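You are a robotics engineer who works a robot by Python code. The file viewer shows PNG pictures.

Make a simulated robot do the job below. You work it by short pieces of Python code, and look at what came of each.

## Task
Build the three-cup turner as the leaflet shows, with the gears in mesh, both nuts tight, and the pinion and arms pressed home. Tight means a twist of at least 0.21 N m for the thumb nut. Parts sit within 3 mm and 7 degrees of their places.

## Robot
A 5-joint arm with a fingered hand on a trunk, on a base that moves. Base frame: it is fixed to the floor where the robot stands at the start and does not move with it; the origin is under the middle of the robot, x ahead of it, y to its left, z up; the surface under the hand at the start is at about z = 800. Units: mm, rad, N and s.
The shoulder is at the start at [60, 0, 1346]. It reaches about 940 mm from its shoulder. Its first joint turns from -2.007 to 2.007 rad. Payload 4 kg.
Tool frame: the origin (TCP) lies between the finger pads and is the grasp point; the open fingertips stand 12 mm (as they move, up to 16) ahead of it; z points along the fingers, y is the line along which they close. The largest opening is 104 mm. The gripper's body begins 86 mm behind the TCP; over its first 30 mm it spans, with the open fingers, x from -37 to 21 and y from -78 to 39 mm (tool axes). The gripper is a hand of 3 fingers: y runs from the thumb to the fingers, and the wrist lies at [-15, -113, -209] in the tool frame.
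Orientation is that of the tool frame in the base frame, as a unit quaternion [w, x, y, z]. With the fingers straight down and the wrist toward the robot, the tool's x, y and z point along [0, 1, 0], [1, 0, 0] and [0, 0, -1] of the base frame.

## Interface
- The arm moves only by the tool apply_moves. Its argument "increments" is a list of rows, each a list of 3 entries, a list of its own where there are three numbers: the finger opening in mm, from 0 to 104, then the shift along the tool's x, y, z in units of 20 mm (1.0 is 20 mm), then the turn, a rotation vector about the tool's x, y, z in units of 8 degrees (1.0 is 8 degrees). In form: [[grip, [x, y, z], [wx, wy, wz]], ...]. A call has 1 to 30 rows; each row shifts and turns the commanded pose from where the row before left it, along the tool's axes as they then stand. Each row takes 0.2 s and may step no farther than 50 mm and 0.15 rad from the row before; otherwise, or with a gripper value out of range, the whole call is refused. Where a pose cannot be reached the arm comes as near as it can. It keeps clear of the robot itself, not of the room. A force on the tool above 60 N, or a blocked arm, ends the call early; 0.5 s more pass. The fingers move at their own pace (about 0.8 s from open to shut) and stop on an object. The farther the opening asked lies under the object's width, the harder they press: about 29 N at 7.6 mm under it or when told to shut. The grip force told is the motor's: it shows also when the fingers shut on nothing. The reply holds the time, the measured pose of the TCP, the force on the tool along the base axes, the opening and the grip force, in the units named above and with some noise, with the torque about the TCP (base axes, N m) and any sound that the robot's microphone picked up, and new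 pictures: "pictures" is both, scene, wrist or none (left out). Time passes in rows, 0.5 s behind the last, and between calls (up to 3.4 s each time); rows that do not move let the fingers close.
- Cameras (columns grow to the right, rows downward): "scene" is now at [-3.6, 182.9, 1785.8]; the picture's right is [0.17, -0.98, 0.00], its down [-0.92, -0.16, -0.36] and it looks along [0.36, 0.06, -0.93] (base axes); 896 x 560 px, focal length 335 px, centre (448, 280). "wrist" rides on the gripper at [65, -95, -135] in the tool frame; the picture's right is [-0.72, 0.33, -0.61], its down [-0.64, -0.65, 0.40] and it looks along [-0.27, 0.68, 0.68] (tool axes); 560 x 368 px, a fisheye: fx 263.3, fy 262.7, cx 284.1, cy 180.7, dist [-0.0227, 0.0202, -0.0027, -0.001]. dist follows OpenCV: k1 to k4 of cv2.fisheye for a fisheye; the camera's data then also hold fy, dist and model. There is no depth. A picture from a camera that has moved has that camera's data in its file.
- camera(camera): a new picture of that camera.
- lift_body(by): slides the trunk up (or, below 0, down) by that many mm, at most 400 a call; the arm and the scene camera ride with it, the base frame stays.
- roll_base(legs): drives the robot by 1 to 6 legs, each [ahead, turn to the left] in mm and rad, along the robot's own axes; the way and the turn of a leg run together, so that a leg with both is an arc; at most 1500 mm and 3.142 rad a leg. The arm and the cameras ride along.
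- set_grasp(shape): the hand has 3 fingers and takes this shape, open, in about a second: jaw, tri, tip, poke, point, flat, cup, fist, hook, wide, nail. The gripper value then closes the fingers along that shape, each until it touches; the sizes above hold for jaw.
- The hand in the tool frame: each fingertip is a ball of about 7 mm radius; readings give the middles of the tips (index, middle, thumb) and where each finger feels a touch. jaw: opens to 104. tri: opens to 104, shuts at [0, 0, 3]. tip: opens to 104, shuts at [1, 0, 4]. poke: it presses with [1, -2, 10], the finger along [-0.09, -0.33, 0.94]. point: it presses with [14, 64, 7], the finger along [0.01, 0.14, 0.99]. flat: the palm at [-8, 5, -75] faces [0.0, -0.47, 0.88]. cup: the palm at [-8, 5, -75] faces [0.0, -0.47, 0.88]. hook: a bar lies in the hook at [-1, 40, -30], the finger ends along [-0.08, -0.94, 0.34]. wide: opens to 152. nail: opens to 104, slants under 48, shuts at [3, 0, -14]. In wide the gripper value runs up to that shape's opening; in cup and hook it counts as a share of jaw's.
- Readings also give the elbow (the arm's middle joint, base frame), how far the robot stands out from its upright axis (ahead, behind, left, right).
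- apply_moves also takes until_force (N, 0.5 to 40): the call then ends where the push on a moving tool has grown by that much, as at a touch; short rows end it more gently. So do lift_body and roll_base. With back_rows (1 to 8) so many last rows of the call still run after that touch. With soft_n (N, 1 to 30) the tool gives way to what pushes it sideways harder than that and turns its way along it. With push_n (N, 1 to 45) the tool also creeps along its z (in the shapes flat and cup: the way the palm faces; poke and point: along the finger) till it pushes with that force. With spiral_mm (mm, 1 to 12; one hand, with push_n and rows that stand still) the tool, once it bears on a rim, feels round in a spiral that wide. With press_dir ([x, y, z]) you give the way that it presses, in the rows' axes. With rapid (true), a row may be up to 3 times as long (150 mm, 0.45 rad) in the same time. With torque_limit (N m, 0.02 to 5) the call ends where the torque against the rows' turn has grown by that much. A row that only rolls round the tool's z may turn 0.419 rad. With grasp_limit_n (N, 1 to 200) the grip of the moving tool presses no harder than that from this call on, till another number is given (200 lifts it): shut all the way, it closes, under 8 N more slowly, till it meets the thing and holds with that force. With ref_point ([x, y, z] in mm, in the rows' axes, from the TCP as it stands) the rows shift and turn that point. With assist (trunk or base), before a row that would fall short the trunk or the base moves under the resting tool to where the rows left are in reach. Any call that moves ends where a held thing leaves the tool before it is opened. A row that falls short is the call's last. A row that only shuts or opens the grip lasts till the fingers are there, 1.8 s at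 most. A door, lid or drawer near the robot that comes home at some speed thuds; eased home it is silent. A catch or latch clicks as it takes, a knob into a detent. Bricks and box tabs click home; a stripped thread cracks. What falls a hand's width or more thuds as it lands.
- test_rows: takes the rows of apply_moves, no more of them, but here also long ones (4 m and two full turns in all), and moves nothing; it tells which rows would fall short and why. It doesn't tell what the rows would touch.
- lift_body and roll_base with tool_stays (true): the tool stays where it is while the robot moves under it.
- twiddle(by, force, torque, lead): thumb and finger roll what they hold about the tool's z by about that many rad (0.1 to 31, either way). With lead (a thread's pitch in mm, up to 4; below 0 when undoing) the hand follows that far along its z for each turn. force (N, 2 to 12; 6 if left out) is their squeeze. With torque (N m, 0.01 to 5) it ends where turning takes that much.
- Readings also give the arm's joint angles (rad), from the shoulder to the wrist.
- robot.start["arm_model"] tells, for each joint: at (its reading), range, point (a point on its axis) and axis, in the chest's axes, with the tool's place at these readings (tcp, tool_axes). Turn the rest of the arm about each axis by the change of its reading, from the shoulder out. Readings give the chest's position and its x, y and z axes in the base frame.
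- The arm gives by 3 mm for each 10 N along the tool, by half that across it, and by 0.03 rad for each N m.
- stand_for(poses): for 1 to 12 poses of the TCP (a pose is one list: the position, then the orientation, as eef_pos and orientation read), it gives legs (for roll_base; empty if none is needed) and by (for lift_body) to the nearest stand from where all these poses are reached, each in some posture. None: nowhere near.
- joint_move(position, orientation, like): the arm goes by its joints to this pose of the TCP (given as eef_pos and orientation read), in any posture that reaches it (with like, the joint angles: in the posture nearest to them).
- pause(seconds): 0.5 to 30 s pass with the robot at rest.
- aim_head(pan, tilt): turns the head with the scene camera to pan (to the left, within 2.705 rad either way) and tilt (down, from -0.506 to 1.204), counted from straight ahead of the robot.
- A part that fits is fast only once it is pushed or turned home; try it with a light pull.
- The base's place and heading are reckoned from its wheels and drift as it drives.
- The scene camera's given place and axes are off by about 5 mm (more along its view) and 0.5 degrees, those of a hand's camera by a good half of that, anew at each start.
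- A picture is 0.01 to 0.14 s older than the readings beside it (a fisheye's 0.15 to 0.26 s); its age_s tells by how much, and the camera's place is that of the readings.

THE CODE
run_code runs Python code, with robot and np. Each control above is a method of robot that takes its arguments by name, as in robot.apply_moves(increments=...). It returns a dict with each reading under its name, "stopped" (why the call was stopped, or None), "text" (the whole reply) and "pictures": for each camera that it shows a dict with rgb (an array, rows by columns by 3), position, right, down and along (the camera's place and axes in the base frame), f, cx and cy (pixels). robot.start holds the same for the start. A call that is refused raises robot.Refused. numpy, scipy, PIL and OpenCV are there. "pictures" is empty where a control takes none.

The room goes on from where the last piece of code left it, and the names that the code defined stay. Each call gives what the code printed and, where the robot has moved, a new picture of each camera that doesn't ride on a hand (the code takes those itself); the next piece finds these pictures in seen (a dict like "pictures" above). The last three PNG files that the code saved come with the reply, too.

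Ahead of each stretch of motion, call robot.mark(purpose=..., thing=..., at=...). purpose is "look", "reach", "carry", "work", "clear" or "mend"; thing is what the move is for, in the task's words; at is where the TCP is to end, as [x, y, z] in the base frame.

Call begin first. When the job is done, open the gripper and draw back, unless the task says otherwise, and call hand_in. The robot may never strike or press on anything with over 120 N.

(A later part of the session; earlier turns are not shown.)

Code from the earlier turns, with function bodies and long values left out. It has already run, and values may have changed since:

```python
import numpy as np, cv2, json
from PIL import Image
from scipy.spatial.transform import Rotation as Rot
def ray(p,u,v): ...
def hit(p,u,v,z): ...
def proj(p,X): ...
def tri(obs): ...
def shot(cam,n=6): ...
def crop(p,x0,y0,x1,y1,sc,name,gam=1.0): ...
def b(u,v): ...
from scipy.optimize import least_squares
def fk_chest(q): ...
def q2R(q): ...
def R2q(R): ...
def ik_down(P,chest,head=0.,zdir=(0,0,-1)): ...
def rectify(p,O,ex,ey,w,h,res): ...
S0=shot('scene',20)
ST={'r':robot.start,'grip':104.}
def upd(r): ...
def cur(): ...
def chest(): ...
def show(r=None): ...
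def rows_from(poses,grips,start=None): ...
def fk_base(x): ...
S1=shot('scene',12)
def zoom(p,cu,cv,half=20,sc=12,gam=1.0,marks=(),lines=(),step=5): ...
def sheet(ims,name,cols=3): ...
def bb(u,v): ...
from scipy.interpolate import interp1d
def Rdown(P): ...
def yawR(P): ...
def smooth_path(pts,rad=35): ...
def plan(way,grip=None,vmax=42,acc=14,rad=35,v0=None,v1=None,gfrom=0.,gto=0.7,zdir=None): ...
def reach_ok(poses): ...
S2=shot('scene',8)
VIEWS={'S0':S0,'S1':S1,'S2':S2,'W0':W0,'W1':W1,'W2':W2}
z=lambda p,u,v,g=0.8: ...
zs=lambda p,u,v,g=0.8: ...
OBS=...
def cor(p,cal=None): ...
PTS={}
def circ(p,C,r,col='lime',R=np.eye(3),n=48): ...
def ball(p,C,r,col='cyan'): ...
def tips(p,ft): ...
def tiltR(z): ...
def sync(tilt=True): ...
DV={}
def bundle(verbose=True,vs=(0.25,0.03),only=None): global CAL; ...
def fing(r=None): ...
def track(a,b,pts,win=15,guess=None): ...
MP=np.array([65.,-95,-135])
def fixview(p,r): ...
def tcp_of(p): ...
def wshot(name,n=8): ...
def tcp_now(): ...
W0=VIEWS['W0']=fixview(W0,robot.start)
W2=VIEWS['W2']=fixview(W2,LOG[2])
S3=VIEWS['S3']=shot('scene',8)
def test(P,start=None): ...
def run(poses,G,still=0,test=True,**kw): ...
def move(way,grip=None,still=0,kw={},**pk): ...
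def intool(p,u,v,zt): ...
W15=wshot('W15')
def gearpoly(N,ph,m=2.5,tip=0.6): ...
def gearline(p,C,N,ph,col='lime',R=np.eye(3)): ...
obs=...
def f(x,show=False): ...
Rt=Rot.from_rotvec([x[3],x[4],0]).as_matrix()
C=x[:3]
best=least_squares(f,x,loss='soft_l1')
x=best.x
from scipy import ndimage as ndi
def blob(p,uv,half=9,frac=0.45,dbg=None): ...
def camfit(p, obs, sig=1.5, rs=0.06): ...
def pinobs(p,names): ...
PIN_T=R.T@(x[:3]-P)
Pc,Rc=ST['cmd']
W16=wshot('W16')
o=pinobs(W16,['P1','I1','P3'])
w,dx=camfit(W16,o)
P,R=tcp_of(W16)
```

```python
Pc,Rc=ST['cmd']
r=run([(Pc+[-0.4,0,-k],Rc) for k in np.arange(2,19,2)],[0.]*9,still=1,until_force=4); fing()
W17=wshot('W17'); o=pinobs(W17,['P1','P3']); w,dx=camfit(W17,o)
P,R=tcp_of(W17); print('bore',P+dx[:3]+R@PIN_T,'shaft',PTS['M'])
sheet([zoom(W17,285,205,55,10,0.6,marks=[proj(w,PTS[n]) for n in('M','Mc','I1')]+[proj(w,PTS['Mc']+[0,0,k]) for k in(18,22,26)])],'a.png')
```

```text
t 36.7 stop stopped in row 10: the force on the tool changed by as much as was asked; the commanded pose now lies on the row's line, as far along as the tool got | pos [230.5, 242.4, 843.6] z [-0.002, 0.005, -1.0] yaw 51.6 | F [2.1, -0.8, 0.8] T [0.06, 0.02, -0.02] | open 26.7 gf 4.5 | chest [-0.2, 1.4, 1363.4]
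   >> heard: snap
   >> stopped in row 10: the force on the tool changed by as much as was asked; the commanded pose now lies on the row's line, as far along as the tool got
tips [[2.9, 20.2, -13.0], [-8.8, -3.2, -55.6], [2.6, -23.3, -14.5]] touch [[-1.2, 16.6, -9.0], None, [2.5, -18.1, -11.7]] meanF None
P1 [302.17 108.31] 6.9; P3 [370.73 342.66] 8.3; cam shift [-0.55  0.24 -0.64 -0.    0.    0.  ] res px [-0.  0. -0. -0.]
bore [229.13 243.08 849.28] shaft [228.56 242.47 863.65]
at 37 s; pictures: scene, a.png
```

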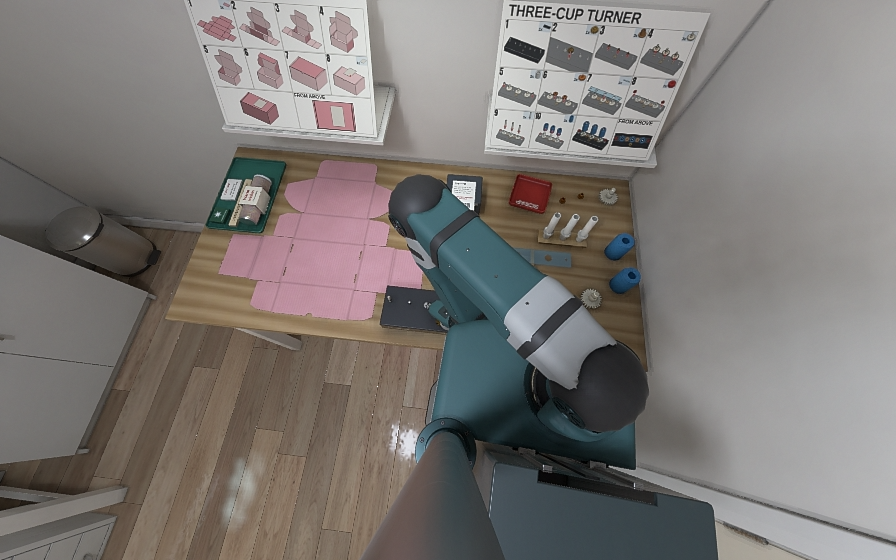

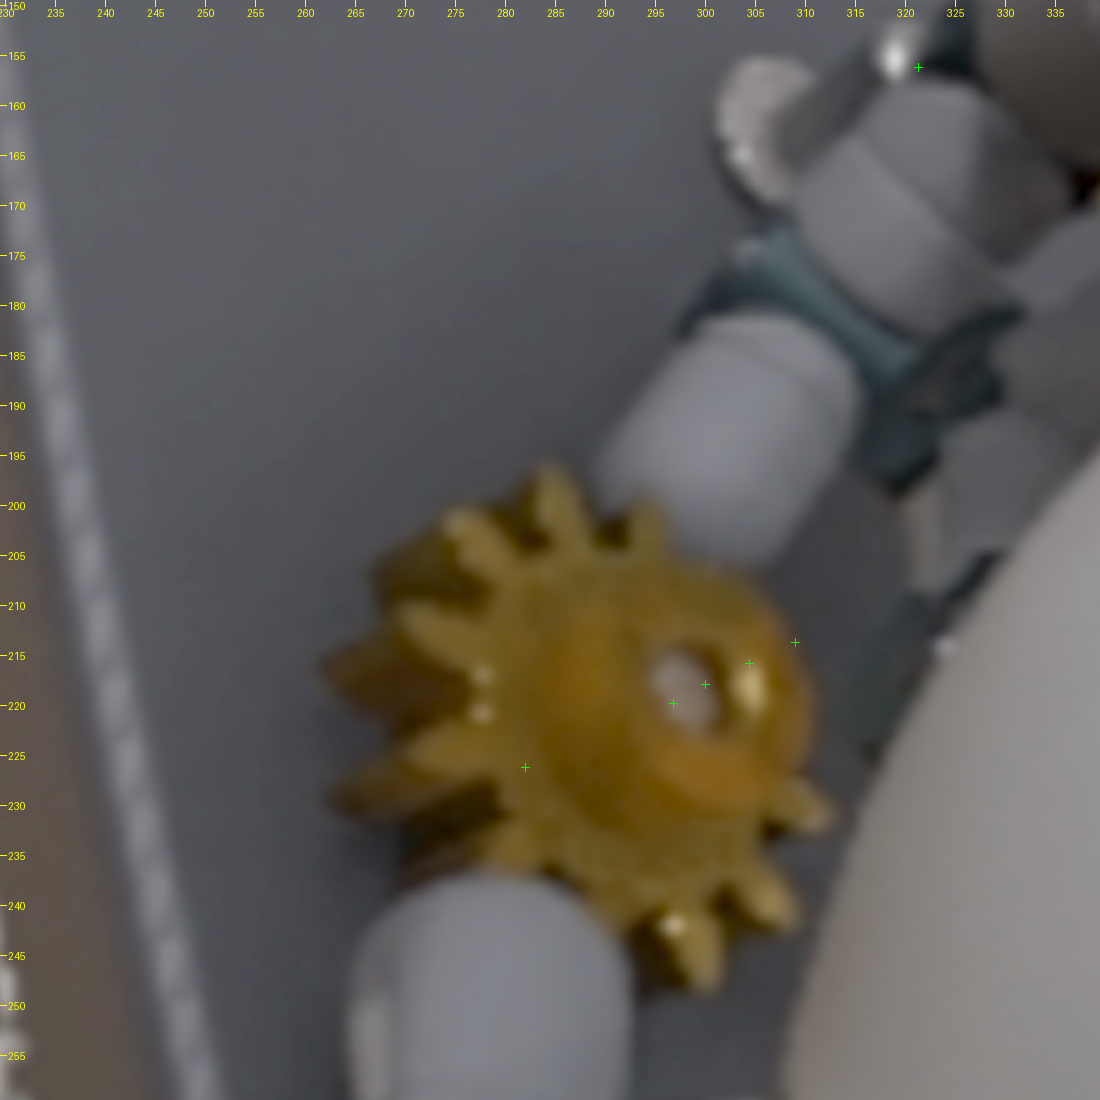

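```python
robot.mark(purpose='work',thing='pinion',at=[230.5,242.4,842])
Pc,Rc=ST['cmd']
r=run([(Pc-[0,0,1.5],Rc),(Pc-[0,0,2.5],Rc)],[0.]*2,still=3,grasp_limit_n=8); fing()
W18=wshot('W18')
r=run([(Pc+[0,0,k],Rc) for k in(0,1.5,2.5)],[0.]*3,still=3); fing()
W19=wshot('W19')
ims=[]
for v in(W18,W19):
    w,dx=camfit(v,pinobs(v,['P1','P3']))
    ims.append(zoom(v,290,218,35,10,0.6,marks=[proj(w,PTS['Mc']+[0,0,k]) for k in(0,18,20,22)],lines=[circ(w,PTS['Mc']+[0,0,18],8)]))
sheet(ims,'a.png')
```

```text
t 37.7 stop None | pos [231.1, 243.6, 842.3] z [-0.005, 0.004, -1.0] yaw 51.6 | F [0.9, -1.7, 3.5] T [0.02, 0.07, -0.02] | open 26.8 gf 8.5 | chest [-0.4, 1.3, 1363.5]
tips [[1.8, 20.4, -14.3], [-8.6, -2.2, -57.8], [1.2, -22.7, -14.3]] touch [[2.5, 15.7, -11.0], None, [1.7, -17.4, -10.7]] meanF [0.54, -1.99, 3.48]
t 39.0 stop None | pos [230.4, 242.6, 844.1] z [-0.005, 0.004, -1.0] yaw 51.6 | F [1.4, -2.4, -5.3] T [0.03, -0.01, -0.04] | open 25.9 gf 8.0 | chest [0.0, 1.7, 1363.4]
tips [[2.0, 20.5, -12.1], [-8.6, -2.2, -57.8], [1.0, -23.3, -14.2]] touch [[3.5, 16.3, -11.2], None, [1.4, -17.1, -11.9]] meanF [1.43, -1.45, -5.4]
P1 [303.34 107.76] 6.9; P3 [372.01 342.49] 8.2; cam shift [-1.4  -0.81 -0.34 -0.    0.01 -0.  ] res px [-0. -0. -0.  0.]
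P1 [302.15 109.02] 6.9; P3 [370.06 342.72] 8.4; cam shift [-0.87  0.25 -0.23 -0.02  0.    0.02] res px [-0.1  0.   0.1 -0. ]
at 39 s; pictures: scene, a.png
```

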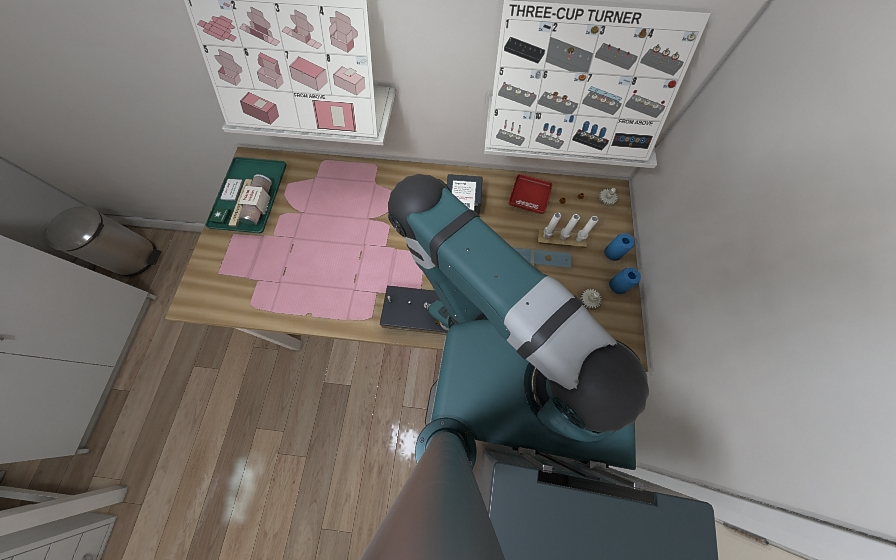

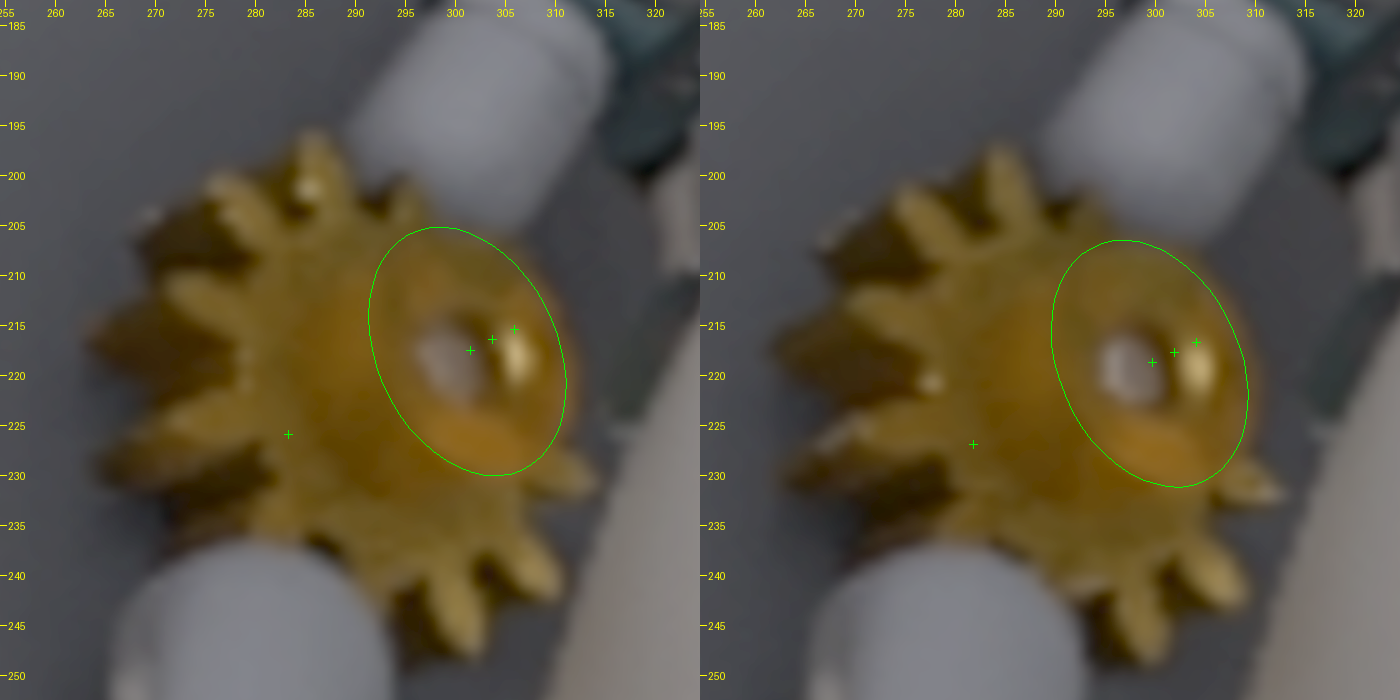

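```python
sheet([zoom(W0,232,36,22,14),zoom(S1,655,158,14,22),zoom(S0,490,146,14,22),zoom(W2,455,10,40,8)],'a.png',2)
crop(S2,480,150,600,250,10,'b.png',0.7)
crop(S0,490,190,610,320,9,'c.png',0.7)
```

```text
at 39 s; pictures: a.png, b.png, c.png
```

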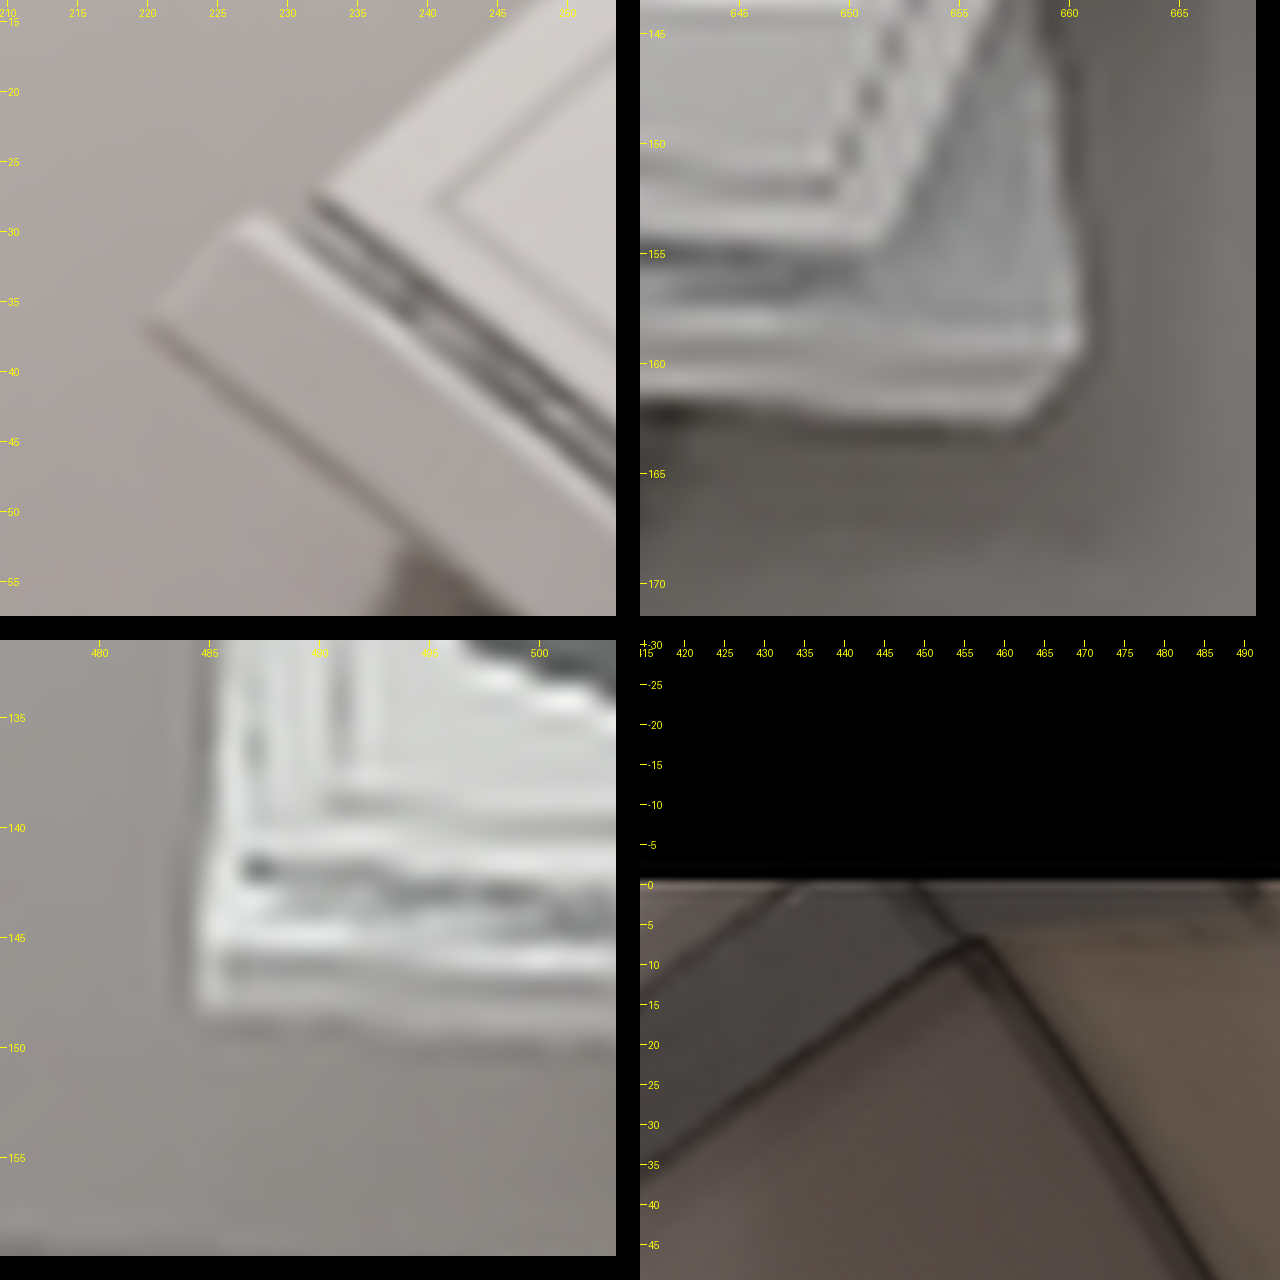

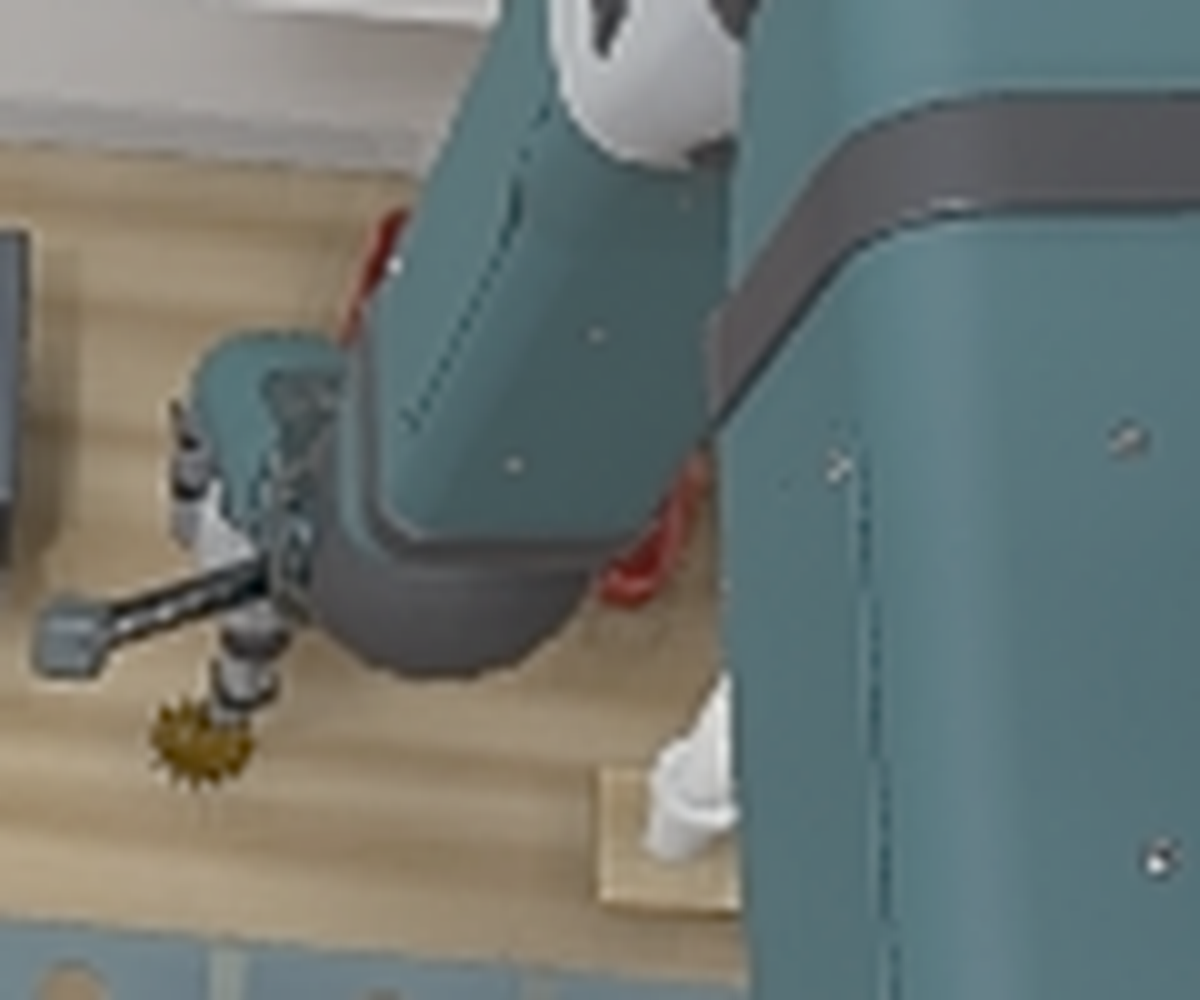

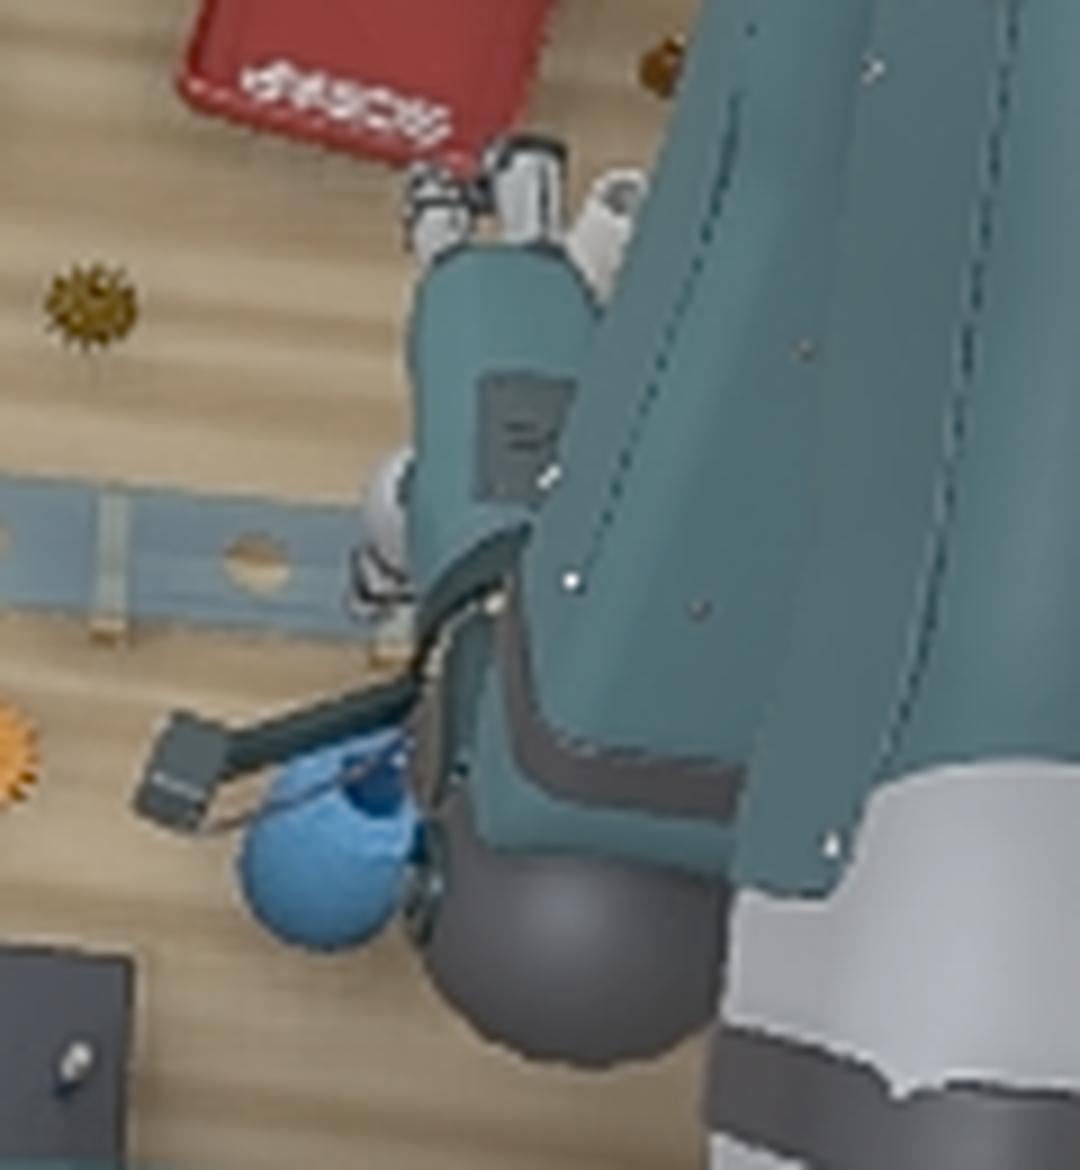

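```python
a,ra=tri([(cor(W0),220.2,36.8),(cor(S0),484.5,148.2)]); t_,rt=tri([(cor(W0),226,30),(cor(S0),484.8,145.2)]); print(a,ra,t_,rt)
e=hit(cor(S1),657.7,163,a[2]); print('right end',e)
print('arms',[hit(cor(S1),*bb(u,v),941) for u,v in[(656,371),(771,382),(884,391)]])
print('white2',hit(cor(S1),*bb(998,216),847),'foam tops',[hit(cor(S1),*bb(u,v),905) for u,v in[(1074,526),(1111,737)]],'foam feet',[hit(cor(S1),*bb(u,v),800) for u,v in[(1000,595),(1032,795)]])
print('wall',hit(cor(S1),*bb(1090,165),800),hit(cor(S1),*bb(1195,1180),800))
SH_A,SH_B=a,e
def segdist(p1,q1,p2,q2):
    t=np.linspace(0,1,80)[:,None]; A=p1+(q1-p1)*t; d=q2-p2; s=np.clip((A-p2)@d/(d@d),0,1)[:,None]
    return np.min(np.linalg.norm(A-(p2+s*d),axis=1))
ARMS=[hit(cor(S1),*bb(u,v),941) for u,v in[(656,371),(771,382),(884,391)]]
def pose_tilt(P,tilt,ch=None,hd=None):
    c,h=chest(); c=c if ch is None else np.array(ch,float); h=h if hd is None else hd
    sh=c[:2]+60*np.array([np.cos(h),np.sin(h)]); d=np.array(P[:2])-sh
    a=np.arctan2(d[1],d[0])-np.arcsin(15/np.linalg.norm(d)); t=np.radians(tilt); e=np.array([np.cos(a),np.sin(a),0]); up=np.array([0,0,1.])
    return np.c_[[-np.sin(a),np.cos(a),0],e*np.cos(t)+up*np.sin(t),e*np.sin(t)-up*np.cos(t)]
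def clear(P,tilt,ch,hd=0.):
    ch=np.array(ch,float); R=pose_tilt(P,tilt,ch,hd); x,R,ok,pts=ik_down(P,ch,hd,R[:,2]); el,wr=pts[2],pts[3]; P=np.array(P,float)
    back=np.array([260,14,0.]); 
    sh=min(segdist(el,wr,SH_A+back*k,SH_B+back*k) for k in np.linspace(0,.8,17))-44
    hand=P+R@np.array([-10,-20,-90]); cam=P+R@MP
    ar=min(min(segdist(wr,hand,A,A-[0,0,140])-42-10,segdist(cam,P+R@np.array([15,-70,-150]),A,A-[0,0,140])-18-10,segdist(P+R@np.array([0,-45,-85]),P+R@np.array([0,-45,-20]),A,A-[0,0,140])-25-10) for A in ARMS)
    return ok,round(sh),round(ar),wr.round(0).tolist(),round(x[2],2)
for n,P in(('b1',(742,-100,815)),('b2',(773,-165,815)),('w2',(787,-258,838))):
    for cz in(1363,1300,1200):
        for tl in(0,10,20,30):
            print(n,cz,tl,clear(P,tl,(0,1,cz)),clear(np.array(P)+[0,0,25],tl,(0,1,cz))[:3])
```

```text
[ 647.94  193.73 1086.84] [array([0.2, 0.1]), array([-0.1,  0. ])] [ 647.16  193.82 1098.56] [array([0.1, 0. ]), array([-0.,  0.])]
right end [ 674.61 -257.35 1086.84]
arms [array([585.96, -50.25, 941.  ]), array([ 589.07, -106.23,  941.  ]), array([ 593.15, -160.94,  941.  ])]
white2 [ 786.57 -260.32  847.  ] foam tops [array([ 555.55, -269.03,  905.  ]), array([ 442.94, -283.86,  905.  ])] foam feet [array([ 572.1 , -280.93,  800.  ]), array([ 455.71, -296.45,  800.  ])]
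wall [ 872.73 -336.66  800.  ] [ 263.54 -372.14  800.  ]
b1 1363 0 (np.True_, 26, 30, [628.0, -96.0, 1024.0], np.float64(0.8)) (np.True_, 9, 45)
b1 1363 10 (np.True_, 63, -3, [593.0, -90.0, 1001.0], np.float64(0.95)) (np.True_, 49, 15)
b1 1363 20 (np.True_, 100, -30, [564.0, -85.0, 973.0], np.float64(1.01)) (np.True_, 87, -14)
b1 1363 30 (np.True_, 133, -33, [539.0, -81.0, 939.0], np.float64(1.0)) (np.True_, 121, -33)
b1 1300 0 (np.True_, 25, 30, [628.0, -96.0, 1024.0], np.float64(1.05)) (np.True_, 9, 45)
b1 1300 10 (np.True_, 62, -3, [593.0, -90.0, 1001.0], np.float64(1.18)) (np.True_, 49, 15)
b1 1300 20 (np.True_, 98, -30, [564.0, -85.0, 973.0], np.float64(1.25)) (np.True_, 86, -14)
b1 1300 30 (np.True_, 129, -33, [539.0, -81.0, 939.0], np.float64(1.26)) (np.True_, 119, -33)
b1 1200 0 (np.True_, 26, 30, [628.0, -96.0, 1024.0], np.float64(1.28)) (np.True_, 9, 45)
b1 1200 10 (np.True_, 64, -3, [593.0, -90.0, 1001.0], np.float64(1.41)) (np.True_, 49, 15)
b1 1200 20 (np.True_, 100, -30, [564.0, -85.0, 973.0], np.float64(1.5)) (np.True_, 88, -14)
b1 1200 30 (np.True_, 130, -33, [539.0, -81.0, 939.0], np.float64(1.53)) (np.True_, 121, -33)
b2 1363 0 (np.False_, 17, 48, [652.0, -150.0, 1026.0], np.float64(0.21)) (np.True_, -8, 66)
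b2 1363 10 (np.True_, 47, 16, [626.0, -143.0, 1001.0], np.float64(0.57)) (np.True_, 28, 34)
b2 1363 20 (np.True_, 83, -16, [597.0, -136.0, 973.0], np.float64(0.7)) (np.True_, 66, 2)
b2 1363 30 (np.True_, 119, -26, [573.0, -130.0, 939.0], np.float64(0.7)) (np.True_, 102, -23)
b2 1300 0 (np.True_, 10, 51, [659.0, -152.0, 1024.0], np.float64(0.71)) (np.True_, -9, 66)
b2 1300 10 (np.True_, 44, 16, [626.0, -143.0, 1001.0], np.float64(0.91)) (np.True_, 28, 34)
b2 1300 20 (np.True_, 80, -16, [597.0, -136.0, 973.0], np.float64(1.01)) (np.True_, 65, 2)
b2 1300 30 (np.True_, 113, -26, [573.0, -130.0, 939.0], np.float64(1.03)) (np.True_, 100, -23)
b2 1200 0 (np.True_, 10, 51, [659.0, -152.0, 1024.0], np.float64(1.01)) (np.True_, -9, 66)
b2 1200 10 (np.True_, 45, 16, [626.0, -143.0, 1001.0], np.float64(1.19)) (np.True_, 28, 34)
b2 1200 20 (np.True_, 80, -16, [597.0, -136.0, 973.0], np.float64(1.3)) (np.True_, 66, 2)
b2 1200 30 (np.True_, 113, -26, [573.0, -130.0, 939.0], np.float64(1.34)) (np.True_, 100, -23)
w2 1363 0 (np.False_, -2, 82, [645.0, -221.0, 1054.0], np.float64(0.21)) (np.False_, -23, 103)
w2 1363 10 (np.False_, 27, 57, [633.0, -216.0, 1028.0], np.float64(0.21)) (np.True_, 4, 79)
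w2 1363 20 (np.True_, 63, 24, [615.0, -209.0, 996.0], np.float64(0.26)) (np.True_, 43, 43)
w2 1363 30 (np.True_, 101, -7, [592.0, -200.0, 962.0], np.float64(0.38)) (np.True_, 81, 9)
w2 1300 0 (np.False_, -7, 94, [669.0, -230.0, 1048.0], np.float64(0.21)) (np.True_, -32, 112)
w2 1300 10 (np.True_, 23, 61, [643.0, -220.0, 1024.0], np.float64(0.65)) (np.True_, 4, 79)
w2 1300 20 (np.True_, 60, 24, [615.0, -209.0, 996.0], np.float64(0.81)) (np.True_, 42, 43)
w2 1300 30 (np.True_, 95, -7, [592.0, -200.0, 962.0], np.float64(0.87)) (np.True_, 79, 9)
w2 1200 0 (np.True_, -11, 98, [676.0, -232.0, 1047.0], np.float64(0.72)) (np.True_, -32, 112)
w2 1200 10 (np.True_, 23, 61, [643.0, -220.0, 1024.0], np.float64(0.98)) (np.True_, 4, 79)
w2 1200 20 (np.True_, 60, 24, [615.0, -209.0, 996.0], np.float64(1.12)) (np.True_, 43, 43)
w2 1200 30 (np.True_, 95, -7, [592.0, -200.0, 962.0], np.float64(1.19)) (np.True_, 80, 9)
at 39 s; pictures: none, as the robot has not moved
```

```python
A3=np.radians(3.2); EX=np.array([np.cos(A3),np.sin(A3),0]); EY=np.array([-np.sin(A3),np.cos(A3),0])
def sd_cyl(X,c,r,z0,z1):
    a=np.linalg.norm(X[:,:2]-np.array(c[:2]),axis=1)-r; b_=np.maximum(z0-X[:,2],X[:,2]-z1)
    return np.hypot(np.maximum(a,0),np.maximum(b_,0))+np.minimum(np.maximum(a,b_),0)
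def sd_box(X,c,h,ang=A3):
    q=np.abs((X-np.array(c,float))@Rot.from_euler('z',ang).as_matrix())-np.array(h,float)
    return np.linalg.norm(np.maximum(q,0),axis=1)+np.minimum(q.max(1),0)
mid=(SH_A+SH_B)/2
OB={'shelf':('b',mid+EX*110+[0,0,6],(110,226,6)),'leaflet':('b',mid+EX*150+[0,0,160],(120,205,150)),
 'shelf2':('b',(735,700,1093),(115,250,6)),'wallR':('b',(570,-454,1000),(700,100,900)),'wallF':('b',(958,0,1000),(100,1500,900)),
 'tray':('b',(742,40,808),(65,70,9),-0.15),'labelbox':('b',(672,248,838),(80,60,38)),'rack':('b',(600,-112,805),(25,88,6)),
 'arm1':('c',ARMS[0],11,800,941),'arm2':('c',ARMS[1],11,800,941),'arm3':('c',ARMS[2],11,800,941),
 'foam1':('c',(372,8),30,800,905),'foam2':('c',(564,-275),34,800,905),'foam3':('c',(449,-290),34,800,905),
 'plate':('b',(496,38,810),(25,172,10)),'base':('b',(257,244,823),(60,180,24)),'SL':('c',(264,404),4,846,885),'SR':('c',(281.5,85),4,846,885),
 'w1':('c',(531,279),12,800,848),'w2':('c',(787,-260),12,800,848),'w3':('c',(395,-195),12,800,848),
 'b1':('c',(742,-100),8,800,816),'b2':('c',(773,-165),8,800,816),'sp1':('c',(722,446),8,800,826),'sp2':('c',(577,446),8,800,826),
 'pinion':('c',(228.5,242.5),17,848,867),'pins':('b',(272.6,245,855),(4,104,8))}
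OFFS=np.zeros(3); HEAD=0.   # odometry frame = OFFS + Rz(HEAD) * world frame (set anew after driving)
def capsules(P,R,g,held=None,ch=None,hd=None):
    c,h=chest(); c=c if ch is None else ch; h=h if hd is None else hd
    T=lambda *v:P+R@np.array(v,float); wr=T(-15,-113,-209); sh=c+60*np.array([np.cos(h),np.sin(h),0])
    d=wr-sh; L=np.linalg.norm(d); a=(341.3**2-356.6**2+L*L)/(2*L); e=d/L; n=np.array([0,0,1.])-e*e[2]; n/=np.linalg.norm(n)
    el=sh+a*e+n*np.sqrt(max(341.3**2-a*a,0)); y=g/2+7; zt=-14 if ST['r']['shape']=='nail' and g<55 else 3.5
    C=[('fore',wr,el,44),('roll',wr,T(-15,-62,-140),40),('palm',T(-12,-55,-135),T(-6,5,-85),33),('cam',T(*MP),T(*MP),18),('brk',T(*MP),T(10,-60,-140),9),
       ('idx',T(7,y,zt),T(7,y*.6+28,-40),8),('mid',T(-9,y,zt),T(-9,y*.6+28,-40),8),('thumb',T(0,-y,zt),T(0,-y*.7-25,-30),8),('thumb2',T(0,-y*.7-22,-38),T(0,-40,-85),18)]
    if held: C.append(('held',T(*held[0]),T(*held[1]),held[2]))
    return C
def clearance(poses,G,held=None,skip=(),ch=None,top=4,sub=3,hd=None):
    res={}; prev=ST['cmd']; Rw=Rot.from_euler('z',HEAD).as_matrix()
    for (P,R),g in zip(poses,G):
        for t in np.arange(1,sub+1)/sub:
            Pm=prev[0]+(P-prev[0])*t
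            for nm,a,b_,r_ in capsules(Pm,R,g,held,ch,hd):
                X=(a+(b_-a)*np.linspace(0,1,14)[:,None]-OFFS)@Rw
                for on,o in OB.items():
                    if on in skip: continue
                    d=(sd_cyl(X,*o[1:]) if o[0]=='c' else sd_box(X,*o[1:])).min()-r_
                    if on not in res or d<res[on][0]: res[on]=(round(d),nm,Pm.round(0).tolist())
        prev=(P,R)
    s=sorted(res.items(),key=lambda kv:kv[1][0])[:top]; print('clear:',s); return s[0][1][0]
def tilt_of(R):
    e=R[:,1].copy(); return np.degrees(np.arctan2(e[2],np.hypot(e[0],e[1])))
def resync(P=None):
    Pm,R=cur(); P=Pm if P is None else P; Rn=pose_tilt(P,tilt_of(R)); a=np.cross(Rn[:,2],R[:,2])
    ST['cmd']=(np.array(P,float),Rot.from_rotvec(a).as_matrix()@Rn)
def plan(way,grip=None,vmax=42,acc=14,rad=35,v0=None,v1=None,gfrom=0.,gto=0.7,tilt=None):
    p0,R0=ST['cmd']; t0=ST.get('tilt',0.); K=4.; W=[np.r_[p0,t0*K]]; tl=t0
    for i,w_ in enumerate(way):
        tl=w_[3] if len(w_)>3 else (tilt if tilt is not None else tl); W.append(np.r_[np.array(w_[:3],float),tl*K])
    path,s=smooth_path(W,rad); L=s[-1]
    if L<1e-3: Ps=[W[-1]]
    else:
        v0=v0 or acc*0.7; v1=v1 or acc*0.5
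        for n in range(1,60):
            v=np.minimum(np.minimum(v0+acc*np.arange(n),v1+acc*np.arange(n)[::-1]),vmax)
            if v.sum()>=L: break
        Ps=list(interp1d(s,path,axis=0)(np.minimum(np.cumsum(v)*L/v.sum(),L)))
    n=len(Ps); g0=ST['grip']; g1=g0 if grip is None else grip
    t=np.clip((np.arange(1,n+1)/n-gfrom)/max(gto-gfrom,1e-6),0,1); G=g0+(g1-g0)*t
    return [(P[:3],pose_tilt(P[:3],P[3]/K)) for P in Ps],G
def run(poses,G,still=0,test=True,**kw):
    rows=rows_from(poses,G,ST['cmd'])+[[float(G[-1]),[0,0,0],[0,0,0]]]*still
    if test and 'assist' not in kw:
        t=robot.test_rows(increments=rows)['text']
        if not t.startswith('every row is in reach'): raise Exception(t)
    kw.setdefault('pictures','none')
    r=upd(robot.apply_moves(increments=rows,**kw)); ST['grip']=float(G[-1]); ST['tilt']=round(tilt_of(poses[-1][1]),1)
    if abs(ST['tilt'])<0.6: ST['tilt']=0.
    if r['stopped'] or 'out of reach' in r['text'] or 'push_n' in kw or 'soft_n' in kw: resync()
    else: ST['cmd']=poses[-1]
    show(r); extra(r); return r
def extra(r):
    std=('clock','eef_pos','orientation','contact_force','ft_torque','opening','gripper_force','shape','fingertips','touch','joint angles','elbow','joints allow','trunk travel','robot x','stands out','chest ','head pan','mean force')
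    for l in r['text'].split('\n'):
        if not l.startswith(std): print('   >>',l)
def move(way,grip=None,still=0,kw={},held=None,skip=(),minclear=4,dry=False,**pk):
    poses,G=plan(way,grip,**pk); c=clearance(poses,G,held,skip)
    if dry: print(len(poses),'rows;',robot.test_rows(increments=rows_from(poses,G,ST['cmd']))['text'].split('\n')[0]); return
    if c<minclear: raise Exception('too close')
    return run(poses,G,still,**kw)
def shape(s):
    r=upd(robot.set_grasp(shape=s)); ST['grip']=104.; extra(r); return r
ST['tilt']=0.
print(ST['cmd'][0])
move([(232,243,875),(290,235,905),(560,90,905),(700,0,868,3),(738,-92,846,3)],grip=30,dry=True,skip=('pinion','base','pins'))
```

```text
[230.5 242.4 846.1]
clear: [('shelf', (20, 'fore', [738.0, -92.0, 846.0])), ('arm1', (32, 'roll', [708.0, -25.0, 862.0])), ('b1', (38, 'mid', [738.0, -92.0, 846.0])), ('arm2', (39, 'roll', [737.0, -90.0, 846.0]))]
19 rows; every row is in reach
at 39 s; pictures: scene
```

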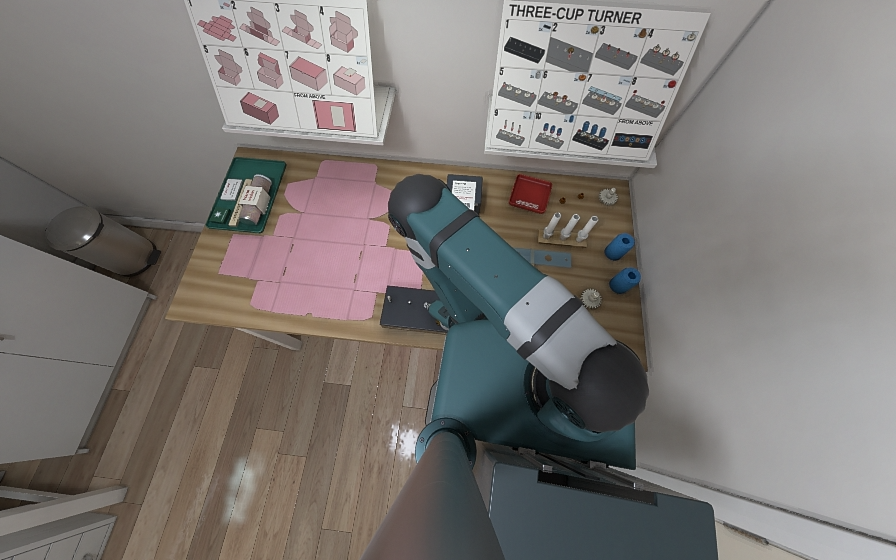

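```python
robot.mark(purpose='clear',thing='pinion',at=[290,232,905])
P,R=ST['cmd']
r=run([(P-[0,0,2.5],R)],[42.]); 
r=move([(231,243,874),(290,232,905)],skip=('pinion','base','pins'),vmax=25,acc=10,rad=20,still=1)
W20=wshot('W20')
robot.mark(purpose='reach',thing='bushing',at=[742,-100,815])
shape('tri')
r=move([(560,90,905),(700,0,868,3),(740,-96,846,3)],grip=32,still=1,gto=0.5); fing()
W21=wshot('W21'); S4=VIEWS['S4']=shot('scene',8)
crop(W21,0,0,560,368,3,'a.png',0.6); crop(S4,470,230,650,380,7,'b.png',0.7)
```

```text
t 39.7 stop None | pos [230.3, 241.7, 844.4] z [-0.003, 0.003, -1.0] yaw 51.6 | F [-0.6, -0.4, 0.0] T [-0.02, 0.0, 0.0] | open 32.2 gf 0.0 | chest [-0.2, 1.5, 1363.6]
clear: [('SL', (111, 'idx', [231.0, 243.0, 854.0])), ('SR', (113, 'thumb2', [290.0, 232.0, 905.0])), ('plate', (171, 'mid', [290.0, 232.0, 905.0])), ('foam1', (182, 'thumb2', [290.0, 232.0, 905.0]))]
t 41.6 stop None | pos [289.5, 231.6, 905.7] z [0.0, 0.0, -1.0] yaw 42.5 | F [0.4, -0.1, -0.2] T [0.01, 0.0, -0.01] | open 42.1 gf 0.1 | chest [-0.5, 1.7, 1363.5]
clear: [('shelf', (18, 'fore', [739.0, -94.0, 846.0])), ('b1', (22, 'mid', [737.0, -90.0, 847.0])), ('pins', (30, 'thumb', [312.0, 220.0, 905.0])), ('tray', (32, 'thumb', [717.0, -41.0, 859.0]))]
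t 46.5 stop None | pos [737.6, -99.5, 847.0] z [0.05, -0.01, -0.999] yaw -9.5 | F [-0.8, 0.4, 0.3] T [-0.02, -0.03, -0.02] | open 32.1 gf 0.0 | chest [-0.3, 1.5, 1363.5]
tips [[8.1, 23.1, 3.7], [-9.1, 24.0, 4.3], [-0.4, -23.6, 3.2]] touch None meanF None
at 47 s; pictures: scene, a.png, b.png
```

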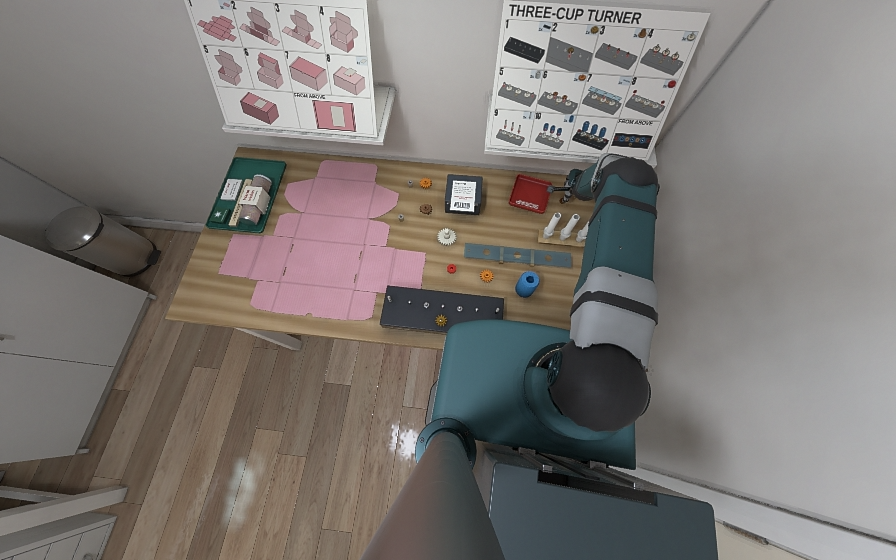

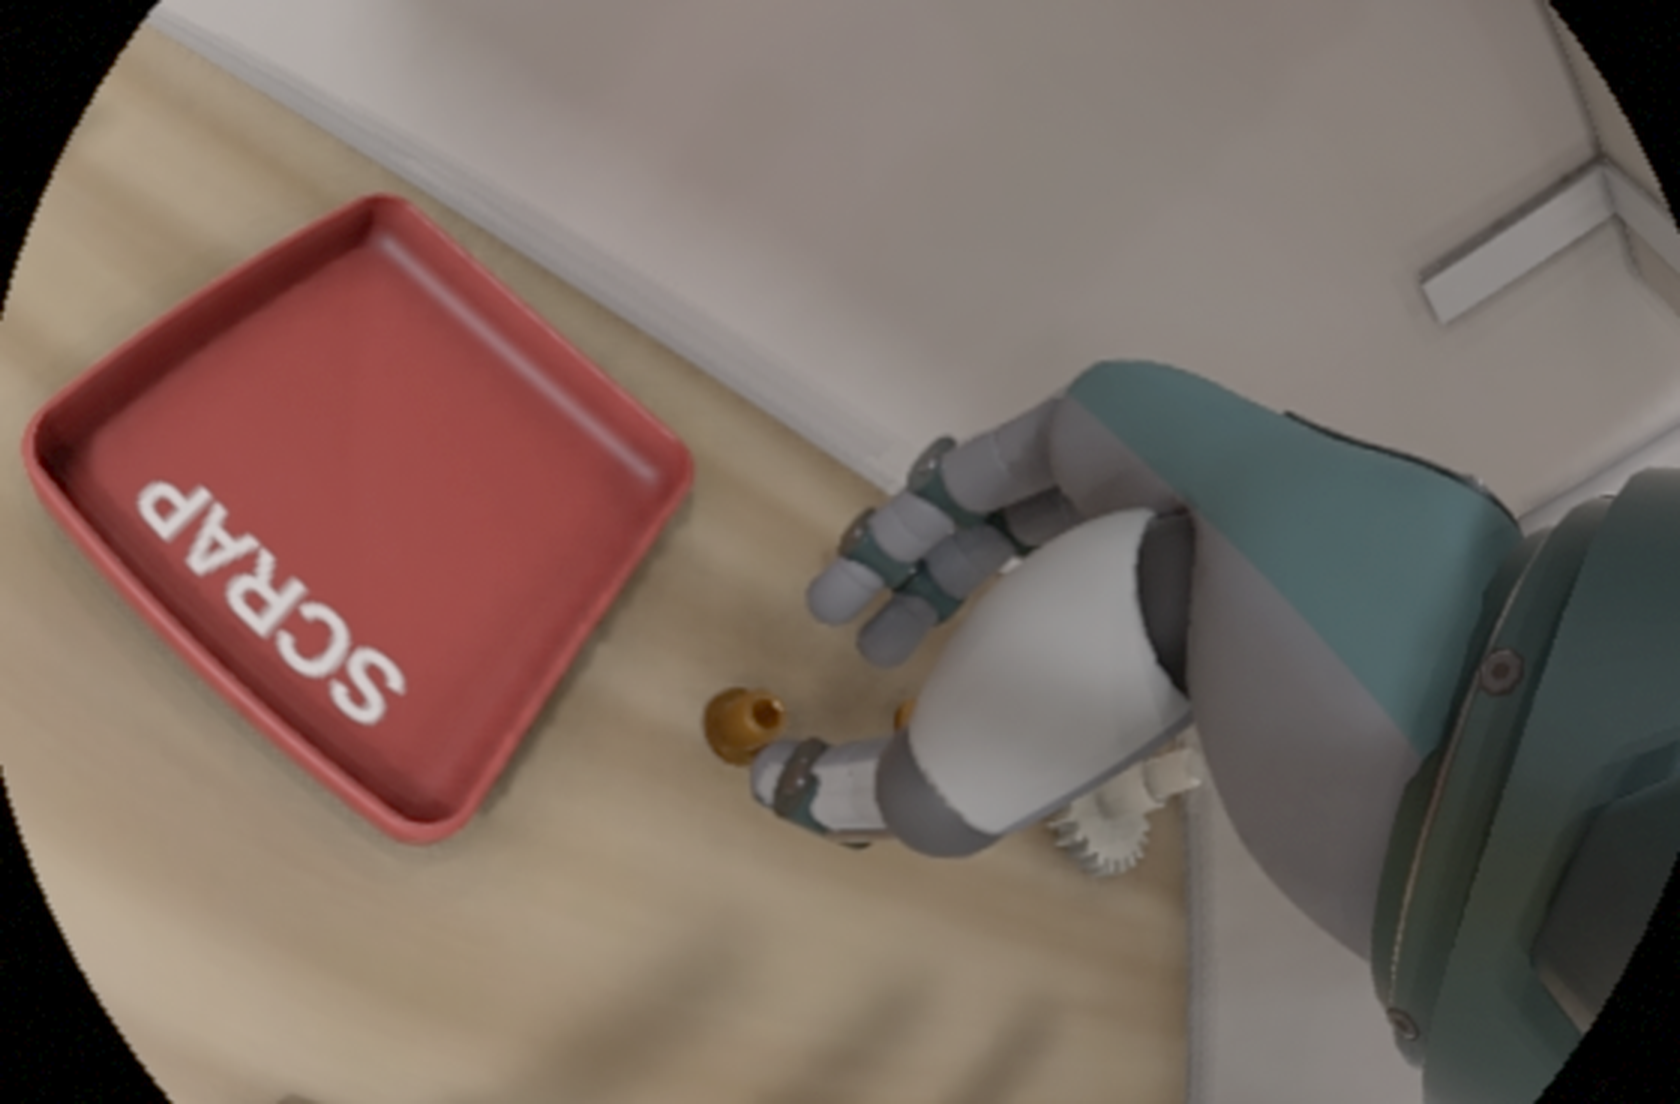

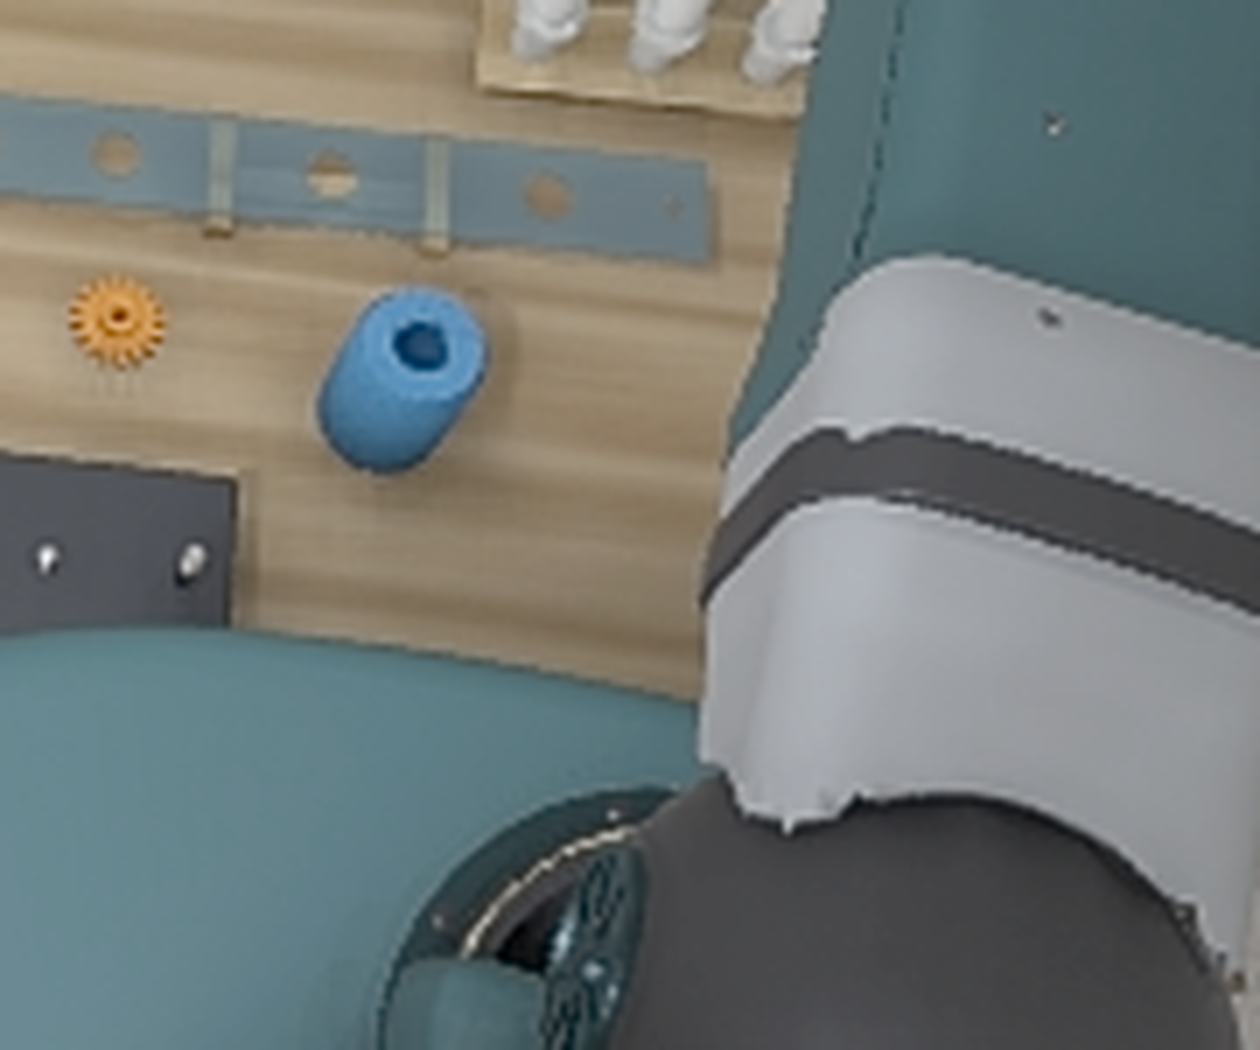

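```python
w=cor(W21); X=hit(w,256,236.3,816); print(X,W21['P'],ST['cmd'][0])
sheet([zoom(W21,250,240,20,17,0.5),zoom(W21,250,240,20,17,0.5,lines=[circ(w,X,4),circ(w,X,6.5),circ(w,X-[0,0,13],6.5,'red'),circ(w,X-[0,0,13],11,'red'),circ(w,X-[0,0,16],11,'white')])],'a.png')
ims=[rectify(cor(v),(900,520,802),(0,-1,0),(-1,0,0),920,780,1.4) for v in (S1,S3,S4)]+[rectify(cor(W20),(900,520,802),(0,-1,0),(-1,0,0),920,780,1.4)]
sheet([Image.fromarray((255*(i/255.)**.7).astype(np.uint8)) for i in ims],'b.png',2)
crop(W20,0,0,560,368,3,'c.png',0.8)
```

```text
[ 742.74 -100.81  816.  ] [737.76 -99.37 847.1 ] [740. -96. 846.]
at 47 s; pictures: a.png, b.png, c.png
```

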